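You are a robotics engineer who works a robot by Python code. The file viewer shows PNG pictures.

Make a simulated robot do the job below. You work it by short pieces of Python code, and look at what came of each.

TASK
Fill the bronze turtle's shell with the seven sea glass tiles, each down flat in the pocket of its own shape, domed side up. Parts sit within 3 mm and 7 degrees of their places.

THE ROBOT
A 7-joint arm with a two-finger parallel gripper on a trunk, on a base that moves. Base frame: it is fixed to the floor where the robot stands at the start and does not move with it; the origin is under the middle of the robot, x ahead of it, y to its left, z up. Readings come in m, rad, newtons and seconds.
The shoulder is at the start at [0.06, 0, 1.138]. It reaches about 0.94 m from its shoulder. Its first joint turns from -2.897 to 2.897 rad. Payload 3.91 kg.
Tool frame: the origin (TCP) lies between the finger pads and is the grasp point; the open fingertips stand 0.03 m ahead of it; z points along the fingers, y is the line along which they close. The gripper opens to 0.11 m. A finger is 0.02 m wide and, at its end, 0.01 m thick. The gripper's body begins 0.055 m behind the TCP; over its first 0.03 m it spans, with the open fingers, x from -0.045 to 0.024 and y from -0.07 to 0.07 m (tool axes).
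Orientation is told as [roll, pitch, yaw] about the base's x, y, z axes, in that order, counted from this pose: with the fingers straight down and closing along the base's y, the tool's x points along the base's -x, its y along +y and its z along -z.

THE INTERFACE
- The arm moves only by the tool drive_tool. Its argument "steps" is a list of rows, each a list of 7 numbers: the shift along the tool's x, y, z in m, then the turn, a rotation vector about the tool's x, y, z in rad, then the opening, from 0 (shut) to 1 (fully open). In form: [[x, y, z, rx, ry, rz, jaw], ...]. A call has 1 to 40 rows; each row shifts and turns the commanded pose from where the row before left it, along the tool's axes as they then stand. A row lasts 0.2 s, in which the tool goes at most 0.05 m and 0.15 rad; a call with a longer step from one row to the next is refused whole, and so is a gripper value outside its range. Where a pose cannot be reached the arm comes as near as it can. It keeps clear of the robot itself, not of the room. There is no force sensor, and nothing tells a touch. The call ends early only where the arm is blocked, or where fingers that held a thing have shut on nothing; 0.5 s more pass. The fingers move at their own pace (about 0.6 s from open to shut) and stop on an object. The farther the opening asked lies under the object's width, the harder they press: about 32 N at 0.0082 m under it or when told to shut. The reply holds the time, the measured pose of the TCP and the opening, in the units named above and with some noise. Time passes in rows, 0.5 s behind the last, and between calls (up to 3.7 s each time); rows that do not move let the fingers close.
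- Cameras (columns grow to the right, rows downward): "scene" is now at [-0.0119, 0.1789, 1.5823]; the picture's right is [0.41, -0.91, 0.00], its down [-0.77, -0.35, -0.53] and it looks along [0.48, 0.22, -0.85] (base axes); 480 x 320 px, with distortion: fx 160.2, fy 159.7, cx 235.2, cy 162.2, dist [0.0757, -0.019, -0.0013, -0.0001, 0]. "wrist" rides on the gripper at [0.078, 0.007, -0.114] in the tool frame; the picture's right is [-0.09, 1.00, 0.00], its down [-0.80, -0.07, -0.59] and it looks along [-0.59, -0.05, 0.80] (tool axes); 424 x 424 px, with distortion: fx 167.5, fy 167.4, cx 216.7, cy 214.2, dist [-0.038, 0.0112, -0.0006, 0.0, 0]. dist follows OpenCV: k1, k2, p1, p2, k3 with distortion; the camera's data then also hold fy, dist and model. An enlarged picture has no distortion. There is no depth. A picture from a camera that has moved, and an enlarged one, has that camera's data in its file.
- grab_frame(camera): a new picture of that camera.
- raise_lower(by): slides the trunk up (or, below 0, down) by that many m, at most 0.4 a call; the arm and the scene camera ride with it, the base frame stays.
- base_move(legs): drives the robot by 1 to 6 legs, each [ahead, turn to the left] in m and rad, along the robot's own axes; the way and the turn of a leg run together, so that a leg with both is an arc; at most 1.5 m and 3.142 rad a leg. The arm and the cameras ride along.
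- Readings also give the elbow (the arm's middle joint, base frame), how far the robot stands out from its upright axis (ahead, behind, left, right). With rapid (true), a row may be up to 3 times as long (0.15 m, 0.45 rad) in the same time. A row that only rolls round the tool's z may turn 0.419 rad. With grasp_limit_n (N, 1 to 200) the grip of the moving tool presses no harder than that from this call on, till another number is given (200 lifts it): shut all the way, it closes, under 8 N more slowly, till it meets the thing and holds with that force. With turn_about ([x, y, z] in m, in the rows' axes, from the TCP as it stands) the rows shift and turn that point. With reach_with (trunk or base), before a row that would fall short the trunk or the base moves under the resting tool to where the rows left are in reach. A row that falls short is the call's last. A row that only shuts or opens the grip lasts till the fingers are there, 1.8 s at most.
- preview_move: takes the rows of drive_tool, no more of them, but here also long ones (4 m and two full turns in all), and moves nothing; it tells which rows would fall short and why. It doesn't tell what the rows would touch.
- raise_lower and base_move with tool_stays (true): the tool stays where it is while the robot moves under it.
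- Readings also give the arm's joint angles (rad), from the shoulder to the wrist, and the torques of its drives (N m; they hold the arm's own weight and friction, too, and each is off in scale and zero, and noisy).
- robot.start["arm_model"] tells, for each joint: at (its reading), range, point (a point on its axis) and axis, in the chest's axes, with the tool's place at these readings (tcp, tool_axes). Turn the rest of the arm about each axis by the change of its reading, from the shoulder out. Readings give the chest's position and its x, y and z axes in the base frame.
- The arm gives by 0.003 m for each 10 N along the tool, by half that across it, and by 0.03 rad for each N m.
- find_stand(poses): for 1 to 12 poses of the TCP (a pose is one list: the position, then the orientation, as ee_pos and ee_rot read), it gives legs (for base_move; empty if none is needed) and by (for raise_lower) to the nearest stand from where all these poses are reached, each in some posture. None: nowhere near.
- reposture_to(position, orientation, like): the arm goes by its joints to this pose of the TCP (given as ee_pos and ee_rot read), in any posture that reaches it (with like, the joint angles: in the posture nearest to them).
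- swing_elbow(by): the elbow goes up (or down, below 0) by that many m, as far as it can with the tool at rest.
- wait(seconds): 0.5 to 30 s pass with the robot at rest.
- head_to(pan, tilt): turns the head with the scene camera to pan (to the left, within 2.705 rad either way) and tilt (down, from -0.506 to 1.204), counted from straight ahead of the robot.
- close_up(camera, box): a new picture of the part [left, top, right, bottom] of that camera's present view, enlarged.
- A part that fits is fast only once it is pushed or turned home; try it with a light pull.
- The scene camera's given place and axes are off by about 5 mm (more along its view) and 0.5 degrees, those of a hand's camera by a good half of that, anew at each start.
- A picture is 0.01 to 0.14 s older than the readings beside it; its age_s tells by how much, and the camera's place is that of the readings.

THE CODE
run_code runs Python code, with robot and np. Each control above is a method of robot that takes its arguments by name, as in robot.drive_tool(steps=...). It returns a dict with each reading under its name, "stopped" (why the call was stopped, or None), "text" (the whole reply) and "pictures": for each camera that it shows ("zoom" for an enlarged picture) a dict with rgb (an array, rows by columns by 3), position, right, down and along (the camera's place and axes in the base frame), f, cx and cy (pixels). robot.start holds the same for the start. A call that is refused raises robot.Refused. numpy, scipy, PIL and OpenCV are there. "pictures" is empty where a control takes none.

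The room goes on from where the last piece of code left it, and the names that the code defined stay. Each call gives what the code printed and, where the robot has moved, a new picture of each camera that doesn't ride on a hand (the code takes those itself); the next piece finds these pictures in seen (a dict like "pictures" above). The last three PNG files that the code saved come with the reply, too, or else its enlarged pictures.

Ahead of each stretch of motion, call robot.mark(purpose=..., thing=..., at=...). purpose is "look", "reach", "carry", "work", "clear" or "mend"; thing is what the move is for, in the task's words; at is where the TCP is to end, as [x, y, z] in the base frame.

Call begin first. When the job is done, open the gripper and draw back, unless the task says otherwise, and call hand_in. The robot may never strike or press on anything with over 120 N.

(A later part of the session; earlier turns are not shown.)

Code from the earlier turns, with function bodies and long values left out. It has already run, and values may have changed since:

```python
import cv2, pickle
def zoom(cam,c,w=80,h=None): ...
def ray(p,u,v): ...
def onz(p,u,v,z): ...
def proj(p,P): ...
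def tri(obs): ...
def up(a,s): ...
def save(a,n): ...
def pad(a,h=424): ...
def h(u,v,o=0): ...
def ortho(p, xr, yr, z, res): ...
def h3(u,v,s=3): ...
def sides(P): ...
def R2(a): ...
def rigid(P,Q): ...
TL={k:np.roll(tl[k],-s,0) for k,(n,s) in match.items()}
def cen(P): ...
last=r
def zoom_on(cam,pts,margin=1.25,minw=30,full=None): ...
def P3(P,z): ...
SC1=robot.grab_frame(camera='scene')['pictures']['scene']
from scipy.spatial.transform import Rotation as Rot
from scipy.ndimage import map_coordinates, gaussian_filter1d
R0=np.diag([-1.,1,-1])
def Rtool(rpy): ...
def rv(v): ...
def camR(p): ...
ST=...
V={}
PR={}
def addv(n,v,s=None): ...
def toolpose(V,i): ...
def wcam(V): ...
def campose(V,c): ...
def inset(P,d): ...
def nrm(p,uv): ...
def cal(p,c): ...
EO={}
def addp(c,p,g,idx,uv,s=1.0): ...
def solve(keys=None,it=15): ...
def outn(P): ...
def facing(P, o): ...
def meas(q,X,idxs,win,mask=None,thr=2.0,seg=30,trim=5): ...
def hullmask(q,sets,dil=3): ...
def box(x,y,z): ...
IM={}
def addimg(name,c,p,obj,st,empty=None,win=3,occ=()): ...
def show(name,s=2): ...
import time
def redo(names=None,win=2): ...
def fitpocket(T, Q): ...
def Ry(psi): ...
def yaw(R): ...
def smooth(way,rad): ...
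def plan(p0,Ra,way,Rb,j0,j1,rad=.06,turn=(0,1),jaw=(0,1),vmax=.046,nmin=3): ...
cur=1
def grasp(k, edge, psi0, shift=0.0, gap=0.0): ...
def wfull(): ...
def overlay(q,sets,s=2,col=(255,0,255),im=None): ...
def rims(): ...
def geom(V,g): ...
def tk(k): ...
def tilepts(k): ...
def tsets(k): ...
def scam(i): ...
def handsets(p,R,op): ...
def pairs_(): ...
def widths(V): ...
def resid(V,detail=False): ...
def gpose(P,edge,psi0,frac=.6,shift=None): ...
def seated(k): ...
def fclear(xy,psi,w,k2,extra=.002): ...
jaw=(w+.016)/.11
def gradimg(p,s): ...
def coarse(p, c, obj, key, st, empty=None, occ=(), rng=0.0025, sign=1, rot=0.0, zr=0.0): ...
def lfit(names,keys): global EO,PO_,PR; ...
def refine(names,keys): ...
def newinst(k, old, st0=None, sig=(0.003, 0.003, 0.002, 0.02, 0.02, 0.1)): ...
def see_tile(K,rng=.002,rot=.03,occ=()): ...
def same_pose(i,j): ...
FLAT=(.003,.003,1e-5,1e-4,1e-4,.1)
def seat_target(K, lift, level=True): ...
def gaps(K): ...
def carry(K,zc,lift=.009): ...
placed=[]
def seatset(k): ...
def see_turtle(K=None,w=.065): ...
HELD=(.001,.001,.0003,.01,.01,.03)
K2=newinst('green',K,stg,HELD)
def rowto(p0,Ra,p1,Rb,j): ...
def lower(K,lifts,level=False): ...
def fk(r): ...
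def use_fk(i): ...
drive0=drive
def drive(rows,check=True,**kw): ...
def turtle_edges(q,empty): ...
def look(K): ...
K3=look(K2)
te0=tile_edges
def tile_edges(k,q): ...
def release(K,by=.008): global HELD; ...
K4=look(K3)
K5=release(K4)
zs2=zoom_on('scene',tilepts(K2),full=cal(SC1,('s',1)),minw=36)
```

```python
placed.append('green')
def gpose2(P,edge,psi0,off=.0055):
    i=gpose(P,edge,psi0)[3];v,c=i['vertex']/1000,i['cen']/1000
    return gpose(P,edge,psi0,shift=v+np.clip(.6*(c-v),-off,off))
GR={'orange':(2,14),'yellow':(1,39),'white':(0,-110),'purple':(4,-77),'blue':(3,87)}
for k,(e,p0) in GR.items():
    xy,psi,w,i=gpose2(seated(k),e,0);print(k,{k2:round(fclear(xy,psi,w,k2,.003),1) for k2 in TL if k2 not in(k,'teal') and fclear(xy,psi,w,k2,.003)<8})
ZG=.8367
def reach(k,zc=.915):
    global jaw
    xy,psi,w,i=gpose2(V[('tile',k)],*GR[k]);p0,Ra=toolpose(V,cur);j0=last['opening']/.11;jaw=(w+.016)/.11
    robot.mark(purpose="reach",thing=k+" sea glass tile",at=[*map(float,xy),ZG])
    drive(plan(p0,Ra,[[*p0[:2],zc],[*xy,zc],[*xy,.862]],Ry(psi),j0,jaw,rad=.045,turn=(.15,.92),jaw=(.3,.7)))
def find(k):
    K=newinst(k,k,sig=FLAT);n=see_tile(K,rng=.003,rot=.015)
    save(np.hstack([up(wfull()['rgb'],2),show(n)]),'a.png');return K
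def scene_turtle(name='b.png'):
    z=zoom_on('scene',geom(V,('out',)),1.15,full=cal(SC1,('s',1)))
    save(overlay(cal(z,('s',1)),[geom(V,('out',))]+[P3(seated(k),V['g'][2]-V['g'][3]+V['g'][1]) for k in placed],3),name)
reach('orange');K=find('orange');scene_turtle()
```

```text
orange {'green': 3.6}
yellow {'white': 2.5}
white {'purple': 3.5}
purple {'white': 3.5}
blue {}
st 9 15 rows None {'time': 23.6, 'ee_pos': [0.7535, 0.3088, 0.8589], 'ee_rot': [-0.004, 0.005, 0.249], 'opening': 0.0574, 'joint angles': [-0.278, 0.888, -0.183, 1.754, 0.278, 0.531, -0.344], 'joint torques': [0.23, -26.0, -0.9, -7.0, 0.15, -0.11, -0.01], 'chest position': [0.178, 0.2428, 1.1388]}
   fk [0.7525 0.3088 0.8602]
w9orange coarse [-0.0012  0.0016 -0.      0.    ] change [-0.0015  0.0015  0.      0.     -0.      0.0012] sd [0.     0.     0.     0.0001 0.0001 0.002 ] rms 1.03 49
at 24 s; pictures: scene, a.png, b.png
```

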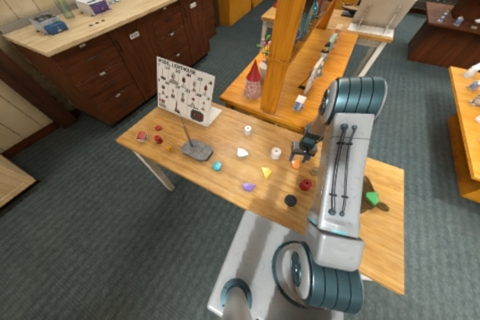

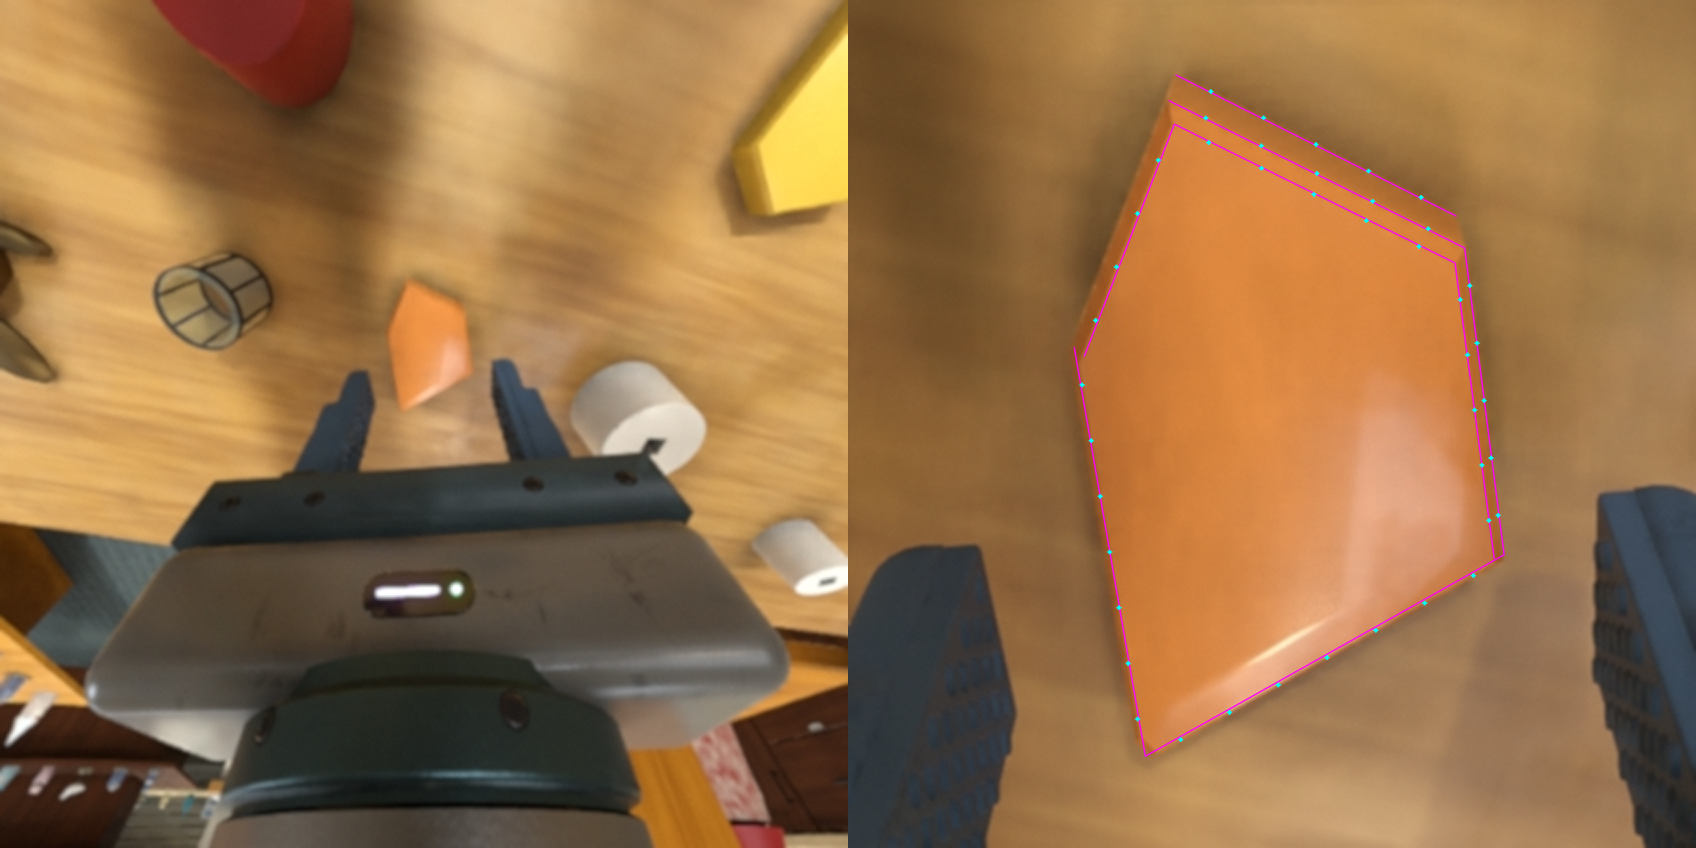

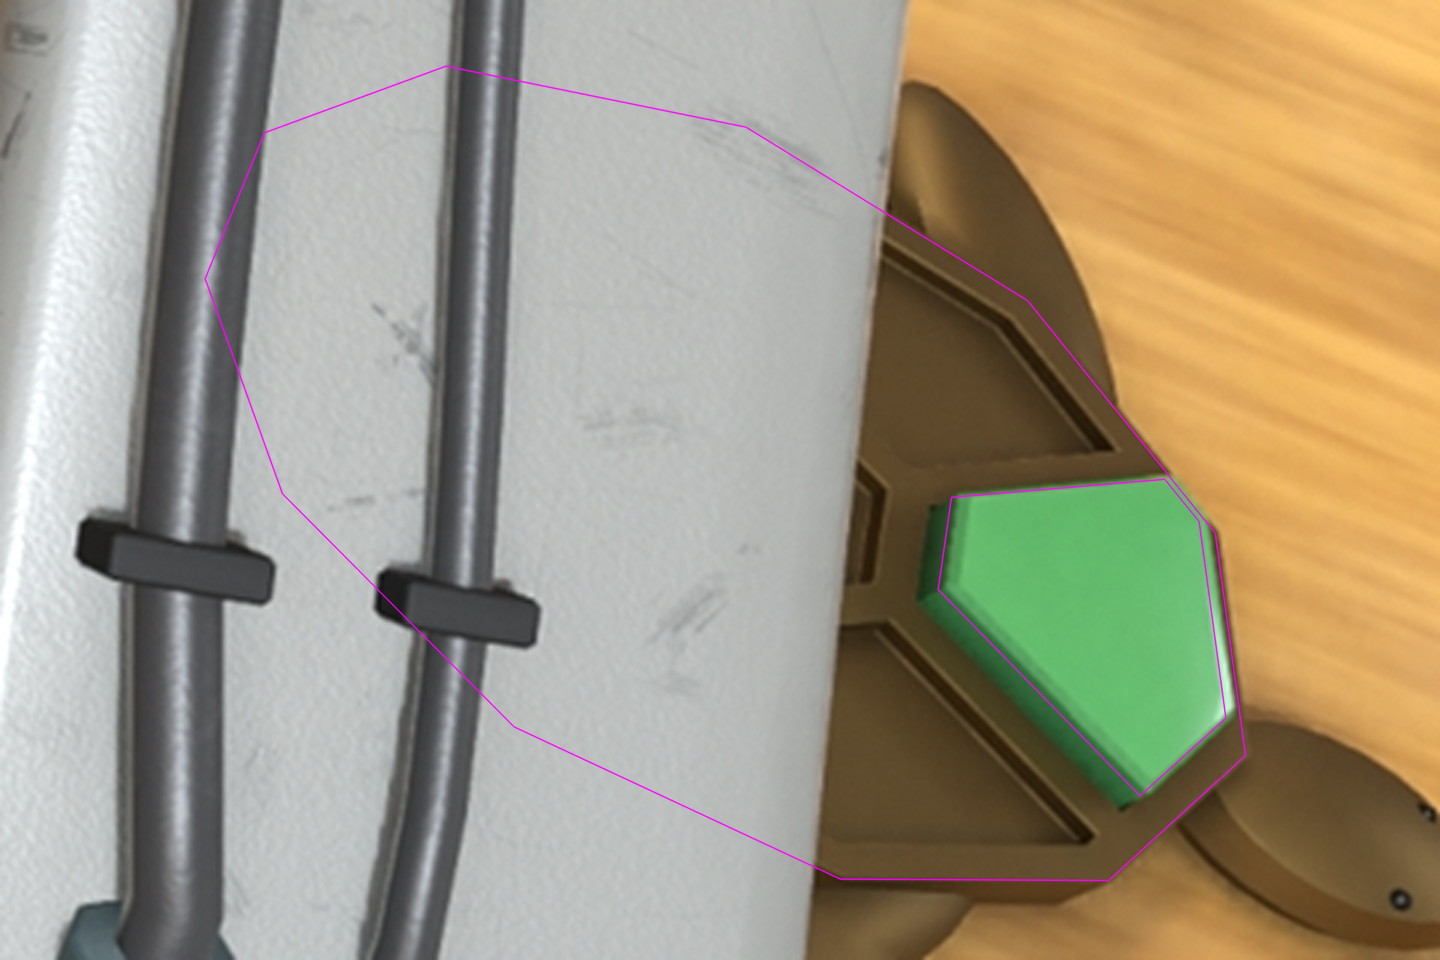

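```python
print([(ST[i]['r']['chest position'],ST[i]['r']['chest axes'][0],ST[i]['r']['trunk travel left (down, up)']) for i in range(2,cur+1)])
fk0=fk
def fk(r):
    rs=[ST[i]['r'] for i in ST if 'r' in ST[i] and abs(ST[i]['r']['chest position'][2]-r['chest position'][2])<.002]
    r=dict(r);r['chest position']=np.median([x['chest position'] for x in rs],0);r['chest axes']=np.median([x['chest axes'] for x in rs],0);return fk0(r)
for i in range(2,cur+1): v=V[('t',i)].copy();use_fk(i);V[('t',i)]=v
def shape(K,extra=()):
    k=K[0];keys=[('tile',k),('fit',k),('pk',k),('pose',)+K,('t',K[1])]+list(extra)
    names=[n for n in IM if IM[n][2]!='turtle' and tk(IM[n][2])[0]==k]
    solve(keys,6);redo(names,2.5);solve(keys,6)
    x,g=fitpocket(V[('tile',k)],V[('pk',k)]);print('play',g.round(2),'pose',V[('pose',)+K],'tcp',toolpose(V,cur)[0])
def descend(K,zg=None):
    global xy
    xy,psi,w,i=gpose2(geom(V,('top',)+K)[:,:2],*GR[K[0]]);p0,Ra=toolpose(V,cur);print(xy,np.degrees(psi),w)
    drive(plan(p0,Ra,[[*xy,zg or ZG]],Ry(psi),jaw,jaw,vmax=.015))
    z=zoom_on('wrist',tilepts(K),full=wfull());n='w%d%s'%(cur,K[0])
    coarse(z,('w',cur),K,('t',cur),cur,sign=-1,rng=.0018);addimg(n,('w',cur),z,K,cur);o=refine([n],[('t',cur)]);print('rms',o[1:])
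    shape(K,[('t',cur)]);save(show(n),'a.png')
shape(K);descend(K)
```

```text
[([0.1788, 0.2427, 1.138], [0.9999, -0.0116, 0.0], [-0.583, 0.027]), ([0.1788, 0.2427, 1.138], [0.9999, -0.0116, 0.0], [-0.583, 0.027]), ([0.1788, 0.2428, 1.138], [0.9999, -0.0116, 0.0], [-0.583, 0.027]), ([0.1789, 0.2427, 1.138], [0.9999, -0.0116, -0.0002], [-0.583, 0.027]), ([0.1788, 0.2428, 1.138], [0.9999, -0.0116, -0.0001], [-0.583, 0.027]), ([0.1788, 0.2429, 1.1381], [0.9999, -0.0116, 0.0], [-0.583, 0.027]), ([0.1785, 0.243, 1.138], [0.9999, -0.0116, 0.0002], [-0.583, 0.027]), ([0.178, 0.2428, 1.1388], [0.9999, -0.0117, -0.0001], [-0.583, 0.027])]
cost 190.1 n 2155
cost 193.1 n 2156
play [0.79 0.75 0.83 0.68 0.81 0.89 0.77 1.01 0.71 0.83] pose [-0.0009  0.0015  0.      0.      0.      0.0014] tcp [0.7534 0.3088 0.8591]
[0.7531 0.3096] 14.095443037886243 0.042658887600533914
st 10 3 rows None {'time': 24.6, 'ee_pos': [0.7568, 0.3113, 0.8358], 'ee_rot': [-0.001, -0.003, 0.242], 'opening': 0.0574, 'joint angles': [-0.269, 0.937, -0.168, 1.738, 0.29, 0.489, -0.342], 'joint torques': [0.87, -26.79, -1.11, -6.64, 0.06, 0.24, 0.04], 'chest position': [0.1781, 0.2429, 1.1388]}
   fk [0.7551 0.3106 0.8365]
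rms (np.float64(0.4646707575221575), 48)
cost 197.5 n 2204
cost 197.6 n 2204
play [0.8  0.72 0.83 0.66 0.8  0.89 0.76 1.02 0.69 0.81] pose [-0.0007  0.0012  0.      0.      0.      0.0006] tcp [0.7552 0.311  0.8357]
at 25 s; pictures: scene, a.png
```

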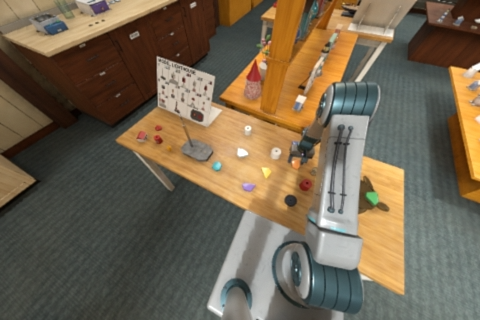

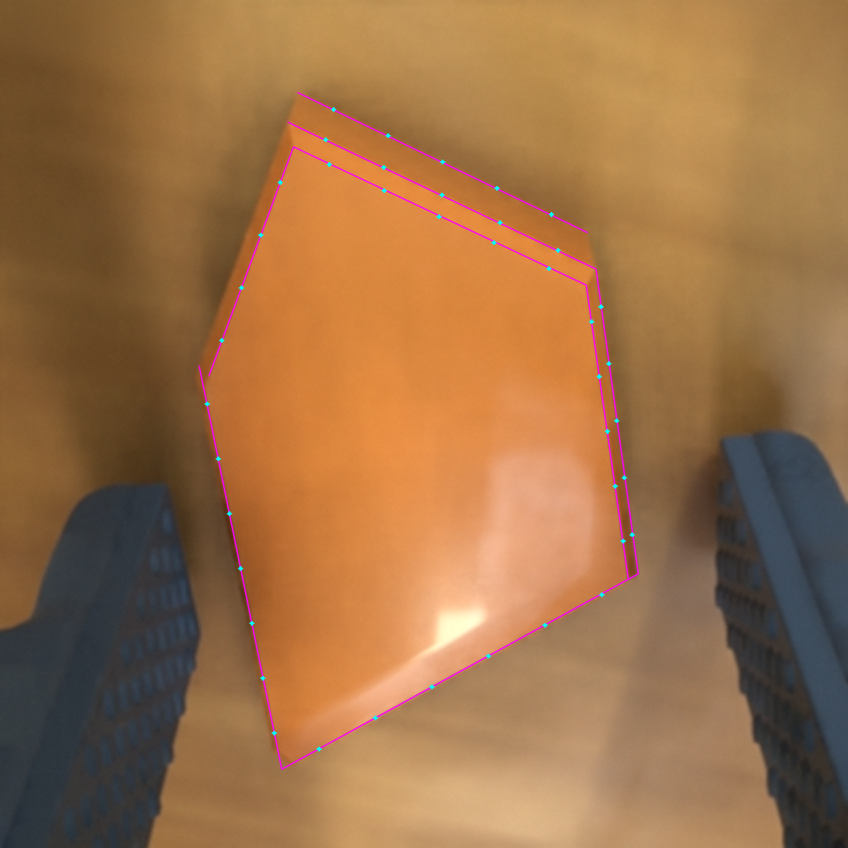

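```python
def cmdtrack(show=True):
    p,R=toolpose(V,6)
    for i in range(7,cur+1):
        for r in ST[i]['rows']: p=p+R@r[:3];R=R@rv(r[3:6])
        a,Ra=toolpose(V,i);b,Rb=fk(ST[i]['r'])
        if show: print(i,len(ST[i]['rows']),'fit-cmd',((a-p)*1000).round(1),'fk-cmd',((b-p)*1000).round(1),'rot',(Rot.from_matrix(Ra@R.T).as_rotvec()*1000).round(1))
    return p,R
cmdtrack();print(np.array(ST[9]['rows']))
```

```text
7 3 fit-cmd [0.4 0.1 1.2] fk-cmd [ 0.3 -0.2  1.7] rot [-0.1 -1.5  2.5]
8 1 fit-cmd [-0.4 -0.4  1.2] fk-cmd [-0.8 -0.9  1.5] rot [-0.4 -6.2  2.6]
9 15 fit-cmd [-1.9  0.3 -1.3] fk-cmd [-2.1  0.6 -1.1] rot [-4.9 -1.7  3.5]
10 3 fit-cmd [ 0.1  1.9 -2.4] fk-cmd [-0.   1.5 -1.6] rot [-5.3 -4.4  0.1]
[[ 0.     -0.     -0.0049  0.      0.      0.      0.5218]
 [ 0.     -0.     -0.0146  0.      0.      0.      0.5218]
 [-0.0007  0.0026 -0.0241 -0.     -0.     -0.0025  0.5218]
 [-0.0062  0.0223 -0.0231 -0.0001 -0.0001 -0.0113  0.5218]
 [-0.0118  0.0408 -0.0027 -0.0001 -0.0001 -0.0156  0.5229]
 [-0.0129  0.042  -0.0001 -0.0001 -0.0001 -0.0156  0.525 ]
 [-0.0136  0.0418 -0.     -0.0001 -0.0001 -0.0156  0.5271]
 [-0.0142  0.0416 -0.     -0.0001 -0.0001 -0.0156  0.5292]
 [-0.0149  0.0413 -0.     -0.0001 -0.0001 -0.0156  0.5313]
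 [-0.0155  0.0411 -0.     -0.0001 -0.0001 -0.0156  0.5334]
 [-0.0157  0.0397  0.0001 -0.0001 -0.0001 -0.0156  0.5345]
 [-0.012   0.029   0.0114 -0.0001 -0.0001 -0.0156  0.5345]
 [-0.0037  0.0086  0.022  -0.0001 -0.0001 -0.0117  0.5345]
 [-0.0001  0.0003  0.0146 -0.     -0.     -0.0029  0.5345]
 [-0.      0.      0.0049  0.      0.      0.      0.5345]]
at 25 s; pictures: none, as the robot has not moved
```

```python
def grip(K,gain=.7,zg=None):
    xy,psi,w,i=gpose2(geom(V,('top',)+K)[:,:2],*GR[K[0]]);p0,Ra=toolpose(V,cur);d=np.r_[xy,zg or ZG]-p0;j=cur
    d=d*gain if np.linalg.norm(d[:2])>.0015 or abs(d[2])>.0008 else d*0;print('trim',d,'w',w)
    drive([rowto(p0,Ra,p0+d,Ra,0)],check=False)
    if not d.any(): same_pose(cur,j)
    else: V[('t',cur)][:3]=p0+fk(last)[0]-fk(ST[j]['r'])[0]-ST[cur]['p']
    PR[('t',cur)]=(V[('t',cur)].copy(),np.array([.0004]*3+[.0012]*3))
    Kn=newinst(K[0],K,sig=FLAT);n=see_tile(Kn,rng=.0025);print(refine([n],[('pose',)+Kn,('t',cur)])[1:],'tcp',toolpose(V,cur)[0]);save(show(n),'b.png');return Kn
K=grip(K)
```

```text
trim [-0.0014 -0.0012  0.0007] w 0.04265316447930131
st 11 1 rows None {'time': 25.5, 'ee_pos': [0.754, 0.3081, 0.8366], 'ee_rot': [0.006, -0.001, 0.243], 'opening': 0.0426, 'joint angles': [-0.257, 0.932, -0.161, 1.745, 0.29, 0.487, -0.353], 'joint torques': [0.29, -27.35, -1.52, -6.13, -0.01, -0.04, 0.06], 'chest position': [0.178, 0.2427, 1.1388]}
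   fk [0.7537 0.3078 0.8374]
w11orange coarse [ 0.0003 -0.0004 -0.      0.    ] change [ 0.0004 -0.0006 -0.     -0.      0.     -0.0049] sd [0.     0.     0.     0.0001 0.0001 0.0021] rms 0.51 36
(np.float64(0.39754889925408327), 42) tcp [0.7538 0.3083 0.8369]
at 26 s; pictures: scene, b.png
```

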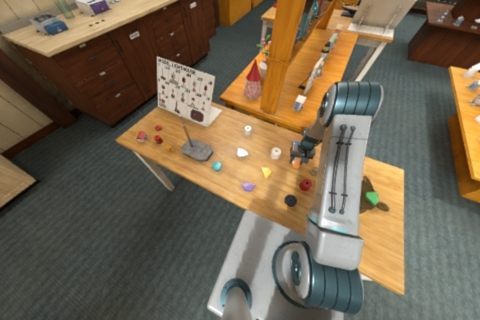

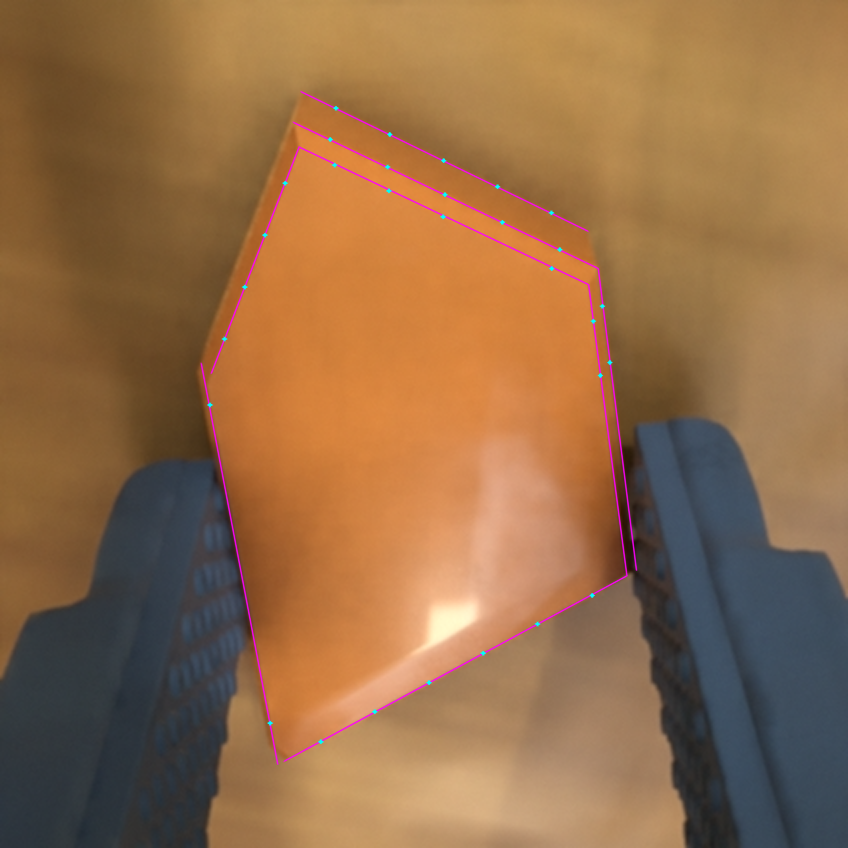

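```python
def carry(K,zc=.915,lift=.0085):
    p0,Ra=toolpose(V,cur);p,R=seat_target(K,lift+.003);print('target',p-[0,0,.003],np.degrees(yaw(R)))
    robot.mark(purpose="carry",thing=K[0]+" sea glass tile",at=[float(x) for x in seat_target(K,0)[0]])
    rows=plan(p0,Ra,[[*p0[:2],zc],[*p[:2],zc],p],R,0,0,rad=.045,turn=(.12,.88),vmax=.042)
    drive(rows+[rowto(p,R,p-[0,0,d],R,0) for d in(.002,.001)])
def fc(K):
    p,R=seat_target(K,0,False);print('finger room',{k:round(fclear(p[:2],yaw(R),last['opening'],k,.003),1) for k in placed},'seat z',round(p[2],4))
carry(K);K=look(K);fc(K)
```

```text
target [ 0.655  -0.0308  0.8554] -67.23699831199305
st 12 18 rows None {'time': 29.4, 'ee_pos': [0.6558, -0.032, 0.8581], 'ee_rot': [0.007, -0.008, -1.174], 'opening': 0.0424, 'joint angles': [0.251, 0.902, -0.419, 1.84, 0.677, 0.536, 0.038], 'joint torques': [0.45, -25.16, -2.84, -6.76, 0.01, 0.15, 0.07], 'chest position': [0.1794, 0.2435, 1.1388]}
   fk [ 0.6555 -0.0326  0.8574]
turtle fit [ 0.0003 -0.0002 -0.0007  0.0002  0.002   0.0011] sd [0.0001 0.0001 0.0001 0.0012 0.0011 0.0006] rms 0.84 144 tcp [ 0.6561 -0.0322  0.8574]
w12orange coarse [ 0.0001  0.0001 -0.      0.    ] change [ 0.0001  0.0001  0.0002  0.0018 -0.0063  0.0017] sd [0.0001 0.0001 0.0002 0.0036 0.0068 0.0021] rms 0.47 35
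turtle rms 0.88 170 tcp [ 0.6561 -0.0321  0.8576] [ 0.0042 -0.0075 -1.1734]
slip [ 0.0001  0.0001  0.0002  0.0018 -0.0063  0.0017] 0.47
('orange', 12) off mm [ 1.19 -1.42] deg 0.1 gaps [ 0.45 -1.12  1.46  2.    2.03] above floor [10.7 11.  10.9 10.6 10.5]
finger room {'green': 3.7} seat z 0.8468
at 29 s; pictures: scene, a.png
```

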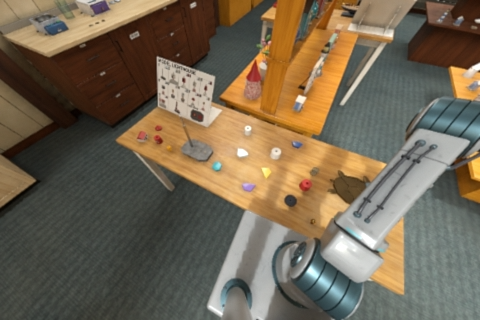

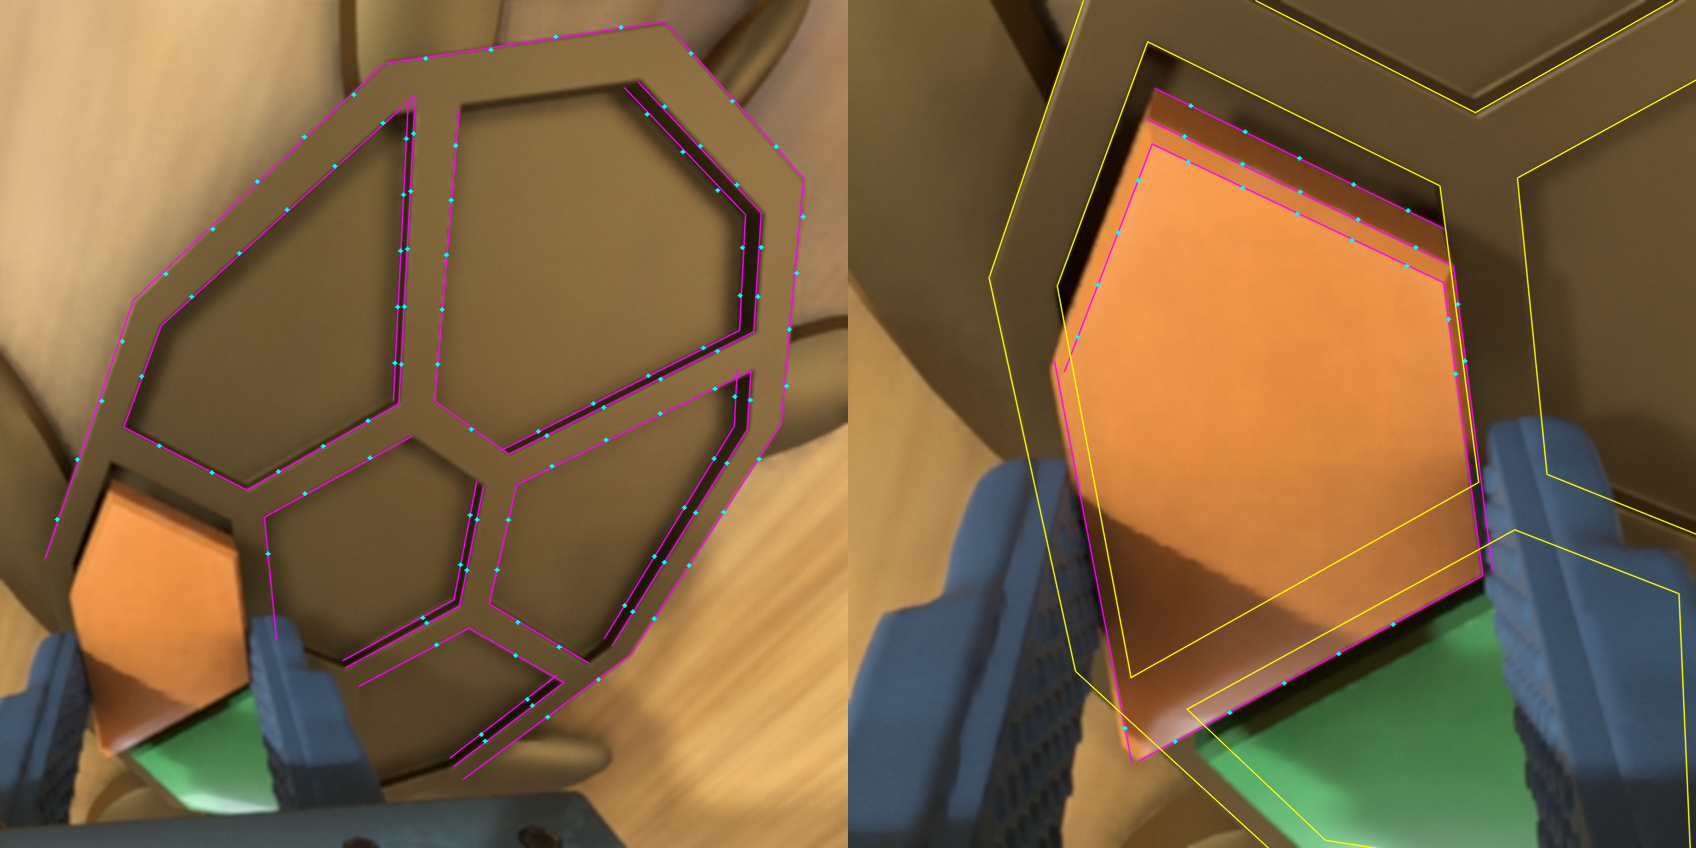

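```python
a=IM['w12orange'][1];b=IM['w10orange'][1]
Ka=IM['w10orange'][2]
ims=[]
for p,c,kk in [(a,('w',12),K),(b,('w',10),Ka)]:
    raw=up(p['rgb'],5);ov=overlay(cal(p,c),[geom(V,(g,)+kk) for g in('top','cha')],5)
    ims+=[raw[700:2000,420:870],ov[700:2000,420:870]]
save(np.hstack(ims),'a.png')
```

```text
at 29 s; pictures: a.png
```

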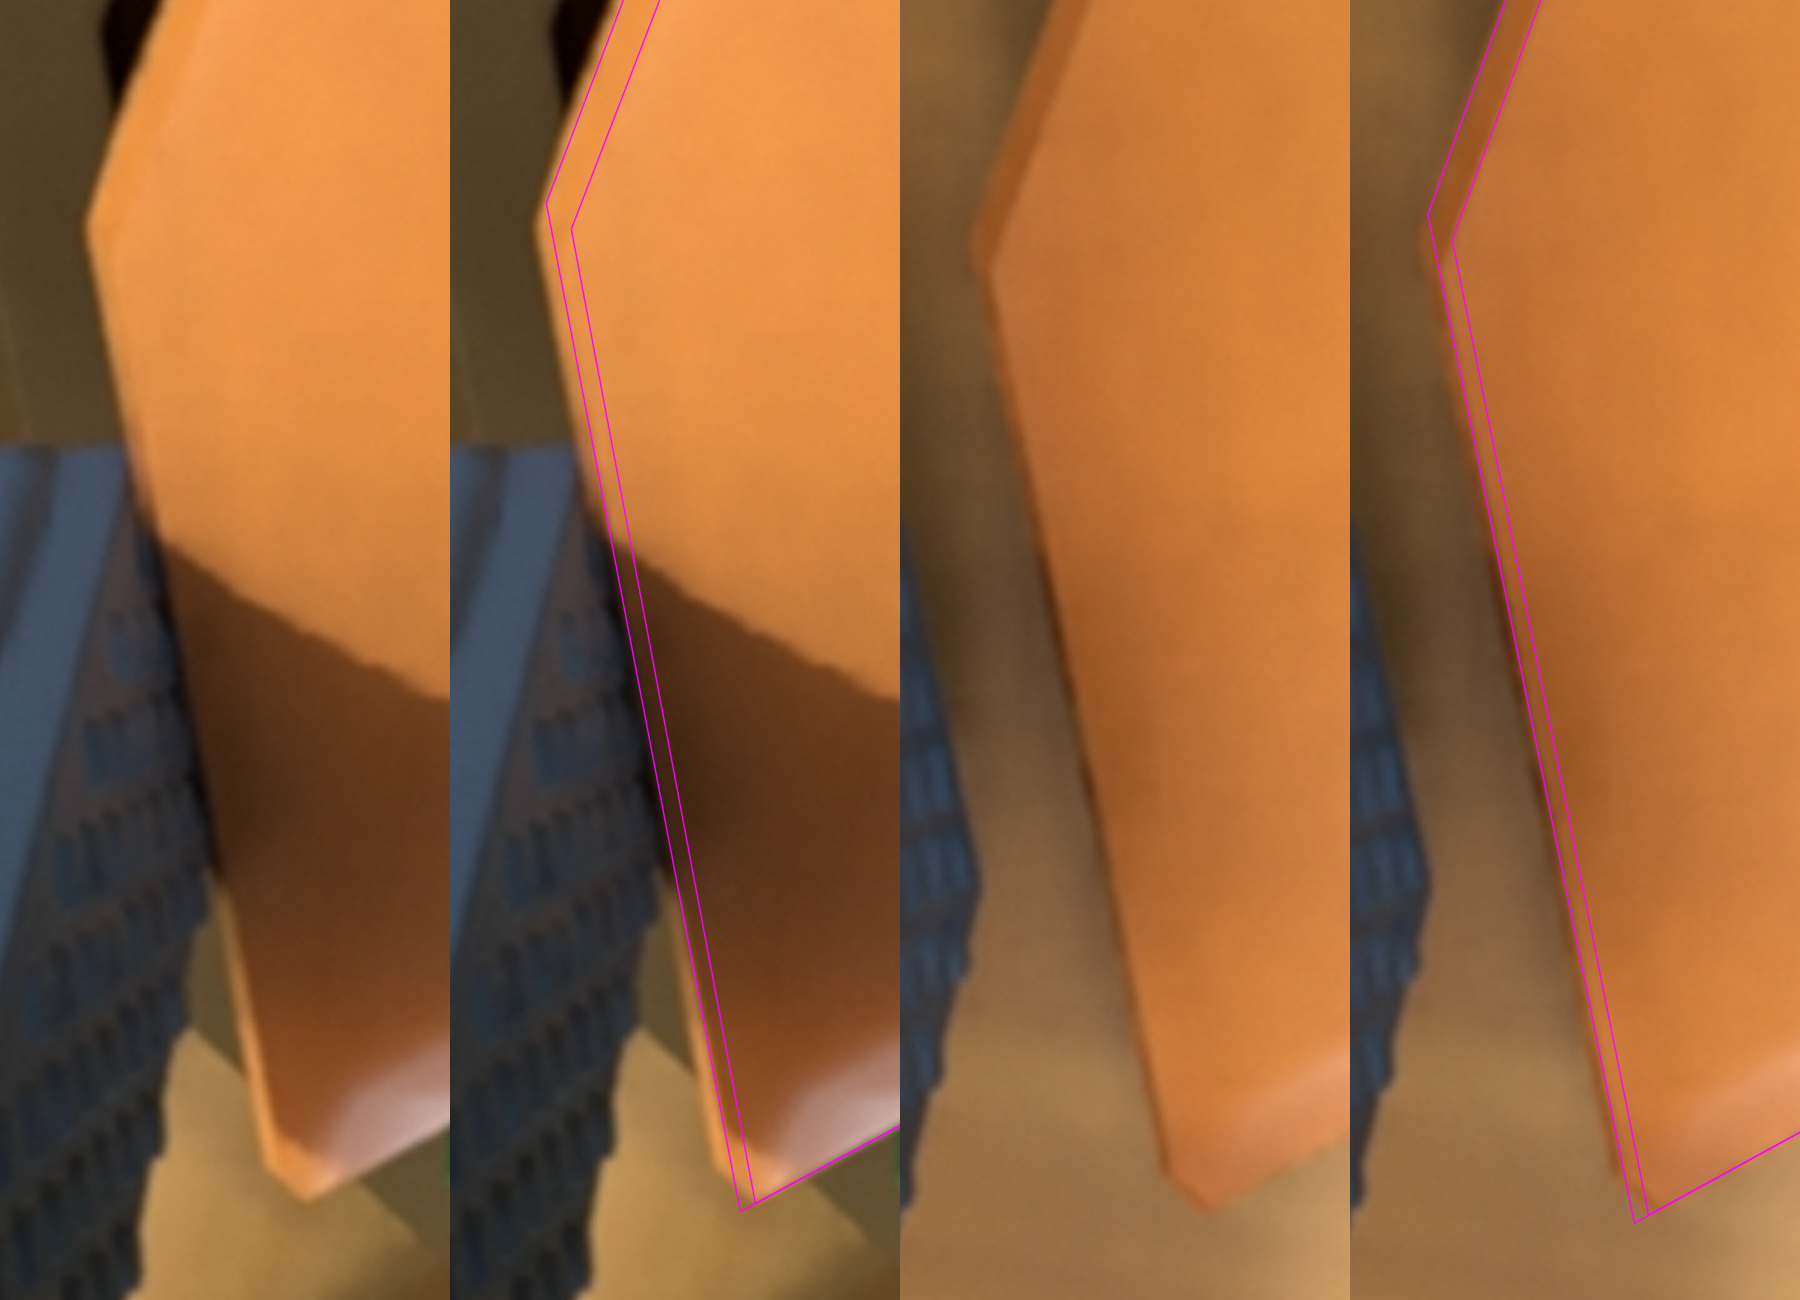

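```python
def meas(q,X,idxs,win,mask=None,thr=2.0,seg=30,trim=5,sil=()):
    img=q['rgb'].astype(np.float32);H,W=img.shape[:2];uv=proj(q,X);I=[];U=[];w0=win
    for i in idxs:
        a,b=uv[i],uv[(i+1)%len(uv)];L=np.linalg.norm(b-a)
        if L<2*trim+6 or L>4000: continue
        win=w0+2 if i in sil else w0
        t=(b-a)/L;n=np.array([-t[1],t[0]]);m=max(1,int(round((L-2*trim)/seg)));ed=np.linspace(trim,L-trim,m+1)
        off=np.arange(-win-3,win+3.01,.25)
        for j in range(m):
            s=np.arange(ed[j],ed[j+1],1.);pts=a+s[:,None,None]*t+off[None,:,None]*n
            if pts.min()<1 or pts[...,0].max()>W-2 or pts[...,1].max()>H-2: continue
            if mask is not None:
                ok=~mask[pts[...,1].astype(int),pts[...,0].astype(int)].any(1)
                if ok.sum()<min(12,len(s)): continue
                s,pts=s[ok],pts[ok]
            pr=cv2.remap(img,pts[...,0].astype(np.float32),pts[...,1].astype(np.float32),cv2.INTER_LINEAR).mean(0)
            g=np.linalg.norm(gaussian_filter1d(pr,2.5,axis=0,order=1),axis=1)*4
            if i in sil:
                gc=np.linalg.norm(gaussian_filter1d(pr/(pr.sum(1,keepdims=True)+20),2.5,axis=0,order=1),axis=1)*4*400;g=np.sqrt(g*gc)
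            pk_=[k for k in range(12,len(g)-12) if g[k]>g[k-1] and g[k]>=g[k+1] and g[k]>thr]
            if not pk_: continue
            k=max(pk_,key=lambda k:(gc[k] if i in sil else g[k])*np.exp(-.5*(off[k]/(.7*win))**2))
            o=off[k]+.25*.5*(g[k-1]-g[k+1])/(g[k-1]-2*g[k]+g[k+1])
            I.append(i);U.append(a+s.mean()*t+o*n)
    return np.array(I,int),np.array(U).reshape(-1,2)
def addimg(name,c,p,obj,st,empty=None,win=3,occ=()):
    IM[name]=(c,p,obj,st,empty,occ);q=cal(p,c)
    mask=hullmask(q,handsets(*toolpose(V,st),ST[st]['op'])+list(occ))
    E=turtle_edges(q,empty if empty is not None else list(TL)) if obj=='turtle' else tile_edges(obj,q)
    for k in [k for k in EO if k[0]==name]: EO.pop(k)
    for g,ix in E:
        X=geom(V,g);sil=()
        if g[0]=='top' and c[0]=='w': sil=np.where(facing(X,q['position'])<0)[0].tolist()
        I,U=meas(q,X,ix,win,mask,sil=sil)
        if len(I): EO[(name,g)]=(c,g,I,nrm(p,U),.6/p['f'])
t0=time.time();redo(win=2.5);sd=solve(it=5);redo(win=2);sd=solve(it=5);print(time.time()-t0)
for k in ['wc','g','f','str']: print(k,V[k],sd[k])
for k in ['green','orange']: print(k,fitpocket(V[('tile',k)],V[('pk',k)])[1].round(2))
gaps(K);gaps(K5);fc(K)
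save(np.hstack([show('w12t0'),overlay(cal(a,('w',12)),rims(),col=(255,255,0),im=show('w12orange'))]),'a.png')
```

```text
cost 276.0 n 2643
cost 281.0 n 2659
35.01093816757202
wc [ 0.0015  0.0015 -0.0037  0.0039  0.0039  0.0052] [0.0003 0.0002 0.0004 0.0009 0.0009 0.0008]
g [0.8005 0.0108 0.8146 0.0043 0.0021 0.0012] [0.0005 0.0001 0.0005 0.     0.0001 0.    ]
f [0.0557 0.0096] [0.0002 0.0001]
str [0.0077 0.0069 0.0009] [0. 0. 0.]
green [0.85 0.92 0.79 0.9  0.87 0.81 0.88 0.91 0.75 0.89 0.79 0.81]
orange [0.78 0.84 0.82 0.86 0.87 0.84 0.84 0.8  0.83 0.8 ]
('orange', 12) off mm [ 1.07 -1.33] deg 0.16 gaps [ 0.49 -0.93  1.24  1.99  1.96] above floor [11.2 11.5 11.2 10.9 10.9]
('green', 8) off mm [ 0.63 -0.01] deg 0.09 gaps [0.29 0.48 0.64 1.19 1.29 0.76] above floor [0.7 0.8 0.7 0.4 0.3 0.5]
finger room {'green': 3.5} seat z 0.8467
at 29 s; pictures: a.png
```

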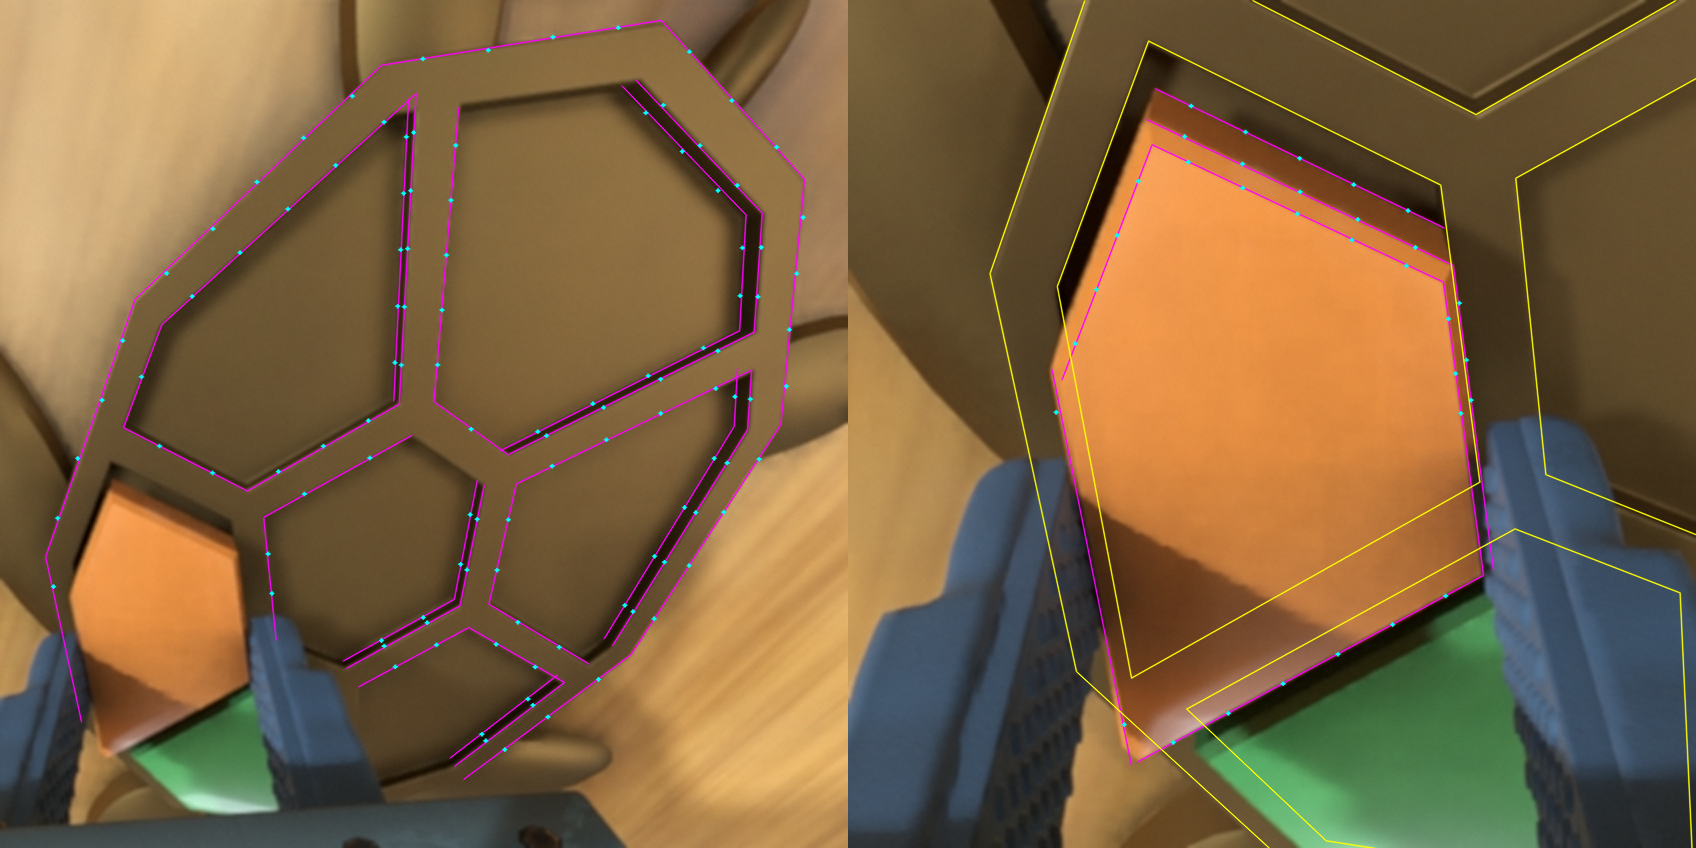

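```python
T=V[('tile','orange')].copy();N=outn(T)[2];T[2]+=N*.0006;T[3]+=N*.0003;V[('tile','orange')]=T
redo([n for n in IM if n.endswith('orange')],1.2);shape(K,[('pose','orange',9),('pose','orange',11),('t',9),('t',10)]);gaps(K)
lower(K,[.0075,.0057]);K=look(K)
```

```text
cost 275.5 n 2647
cost 285.5 n 2660
play [0.79 0.84 0.83 0.86 0.86 0.86 0.84 0.8  0.83 0.8 ] pose [-0.0957 -0.3293  0.021  -0.002  -0.011  -1.42  ] tcp [ 0.6558 -0.0323  0.8579]
('orange', 12) off mm [ 1.05 -1.32] deg 0.15 gaps [ 0.52 -0.92  1.24  1.98  1.96] above floor [11.3 11.5 11.2 10.9 10.9]
st 13 2 rows None {'time': 30.1, 'ee_pos': [0.6541, -0.0311, 0.853], 'ee_rot': [0.007, -0.006, -1.171], 'opening': 0.0424, 'joint angles': [0.257, 0.911, -0.408, 1.845, 0.684, 0.522, 0.031], 'joint torques': [0.62, -25.32, -2.71, -6.41, 0.05, -0.03, 0.07], 'chest position': [0.1794, 0.2434, 1.1388]}
   fk [ 0.6535 -0.0305  0.851 ]
aim [ 0.6547 -0.031   0.8524]
turtle fit [ 0.0002  0.0006 -0.0012  0.0002  0.0015 -0.0002] sd [0.0001 0.0001 0.0001 0.0011 0.001  0.0006] rms 0.73 152 tcp [ 0.6543 -0.0305  0.8518]
w13orange coarse [-0.0002 -0.0002 -0.     -0.015 ] change [-0.0003 -0.      0.0004 -0.004   0.0096 -0.008 ] sd [0.0001 0.0001 0.0002 0.0036 0.0064 0.0025] rms 0.6 38
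turtle rms 0.77 175 tcp [ 0.6542 -0.0305  0.8519] [ 0.0054 -0.0053 -1.172 ]
slip [-0.     -0.     -0.     -0.0005 -0.0005 -0.0006] 0.55
('orange', 13) off mm [-0.6  0.5] deg 0.18 gaps [1.09 1.5  0.41 0.1  0.36] above floor [5.3 5.5 5.2 5.  5. ]
at 30 s; pictures: scene, a.png
```

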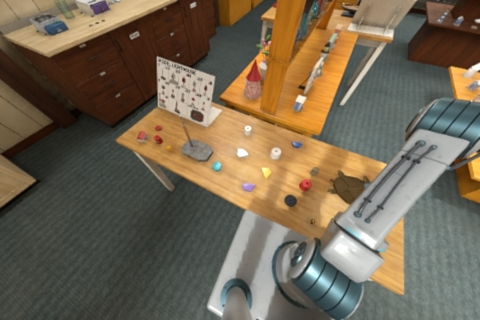

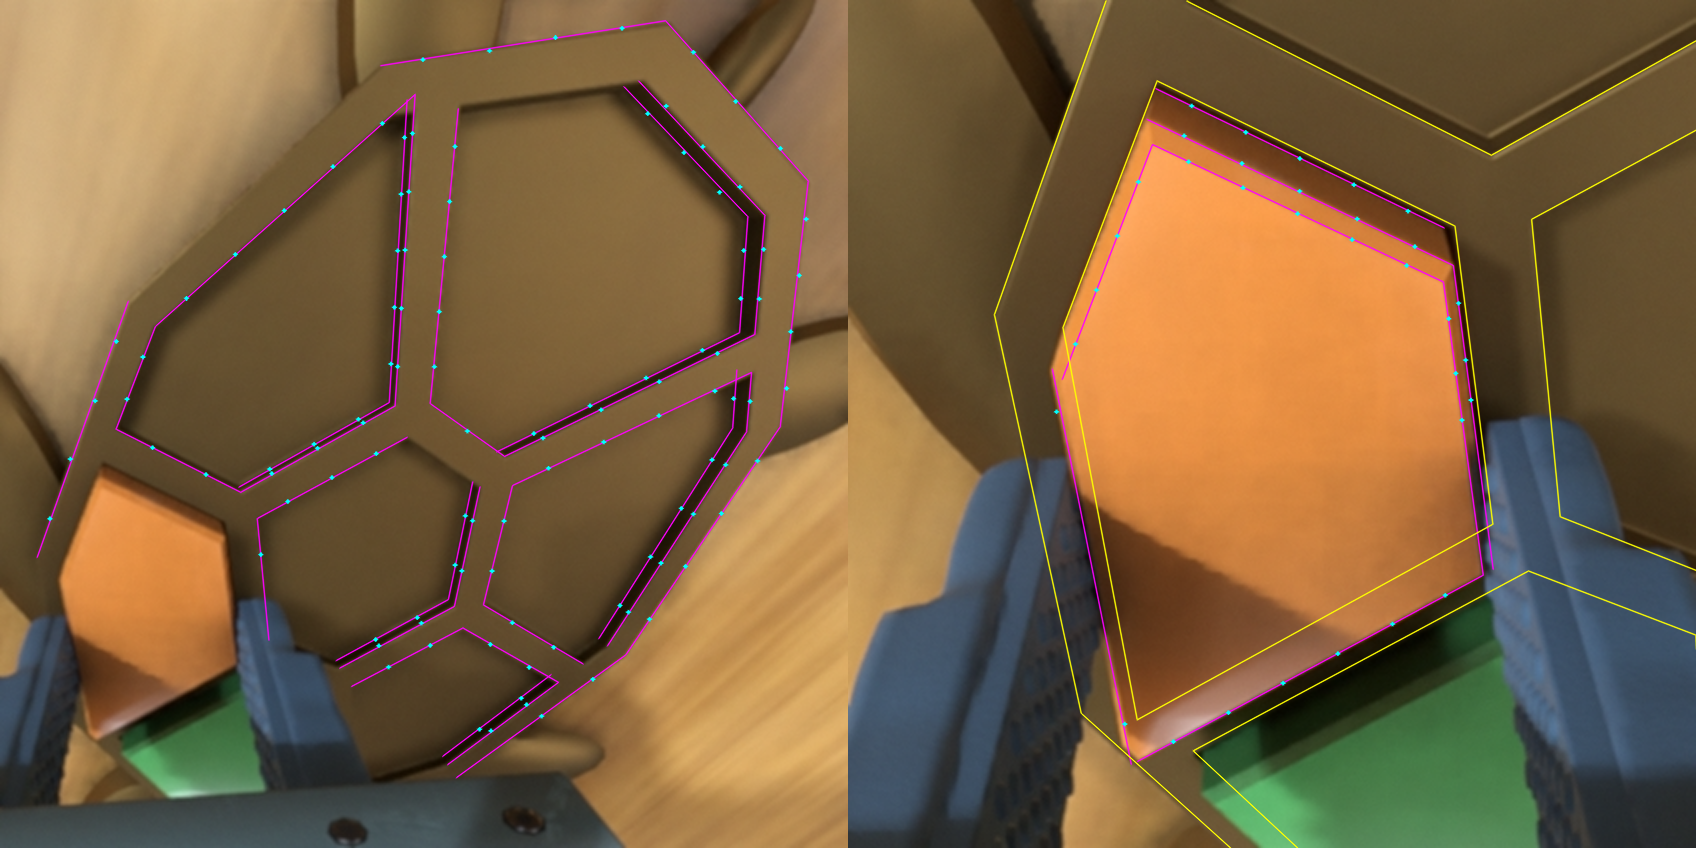

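```python
def lower(K,lifts,gain=.8):
    p0,Ra=toolpose(V,cur);P=[(p0,Ra)]
    for l in lifts:
        p,R=seat_target(K,l,False);p[:2]=p0[:2]+gain*(p-p0)[:2];P.append((p,R))
    drive([rowto(*a,*b,0) for a,b in zip(P,P[1:])]);print('aim',P[-1][0])
lower(K,[.0051,.0038,.002,.0001]);K=look(K)
```

```text
st 14 4 rows None {'time': 31.1, 'ee_pos': [0.6542, -0.0294, 0.8491], 'ee_rot': [0.005, -0.005, -1.181], 'opening': 0.0424, 'joint angles': [0.258, 0.92, -0.405, 1.841, 0.689, 0.517, 0.037], 'joint torques': [0.55, -22.77, -2.38, -5.55, 0.02, 0.03, 0.03], 'chest position': [0.1791, 0.2437, 1.139]}
   fk [ 0.6541 -0.0303  0.8472]
aim [ 0.6547 -0.0309  0.8468]
turtle fit [ 0.0002 -0.0012 -0.0011 -0.0001 -0.      0.0007] sd [0.0001 0.0001 0.0001 0.0011 0.001  0.0006] rms 0.75 155 tcp [ 0.6544 -0.0306  0.848 ]
w14orange coarse [ 0.0001  0.0001 -0.      0.    ] change [0.     0.     0.     0.0044 0.0002 0.0004] sd [0.0001 0.0001 0.0002 0.0043 0.0066 0.0023] rms 0.58 34
turtle rms 0.81 179 tcp [ 0.6543 -0.0305  0.848 ] [ 0.0057 -0.0052 -1.1813]
slip [0.     0.     0.     0.0044 0.0001 0.0003] 0.58
('orange', 14) off mm [-0.43  0.54] deg -0.33 gaps [0.83 1.42 0.41 0.37 0.27] above floor [1.5 1.6 1.1 1.1 1.2]
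at 31 s; pictures: scene, a.png
```

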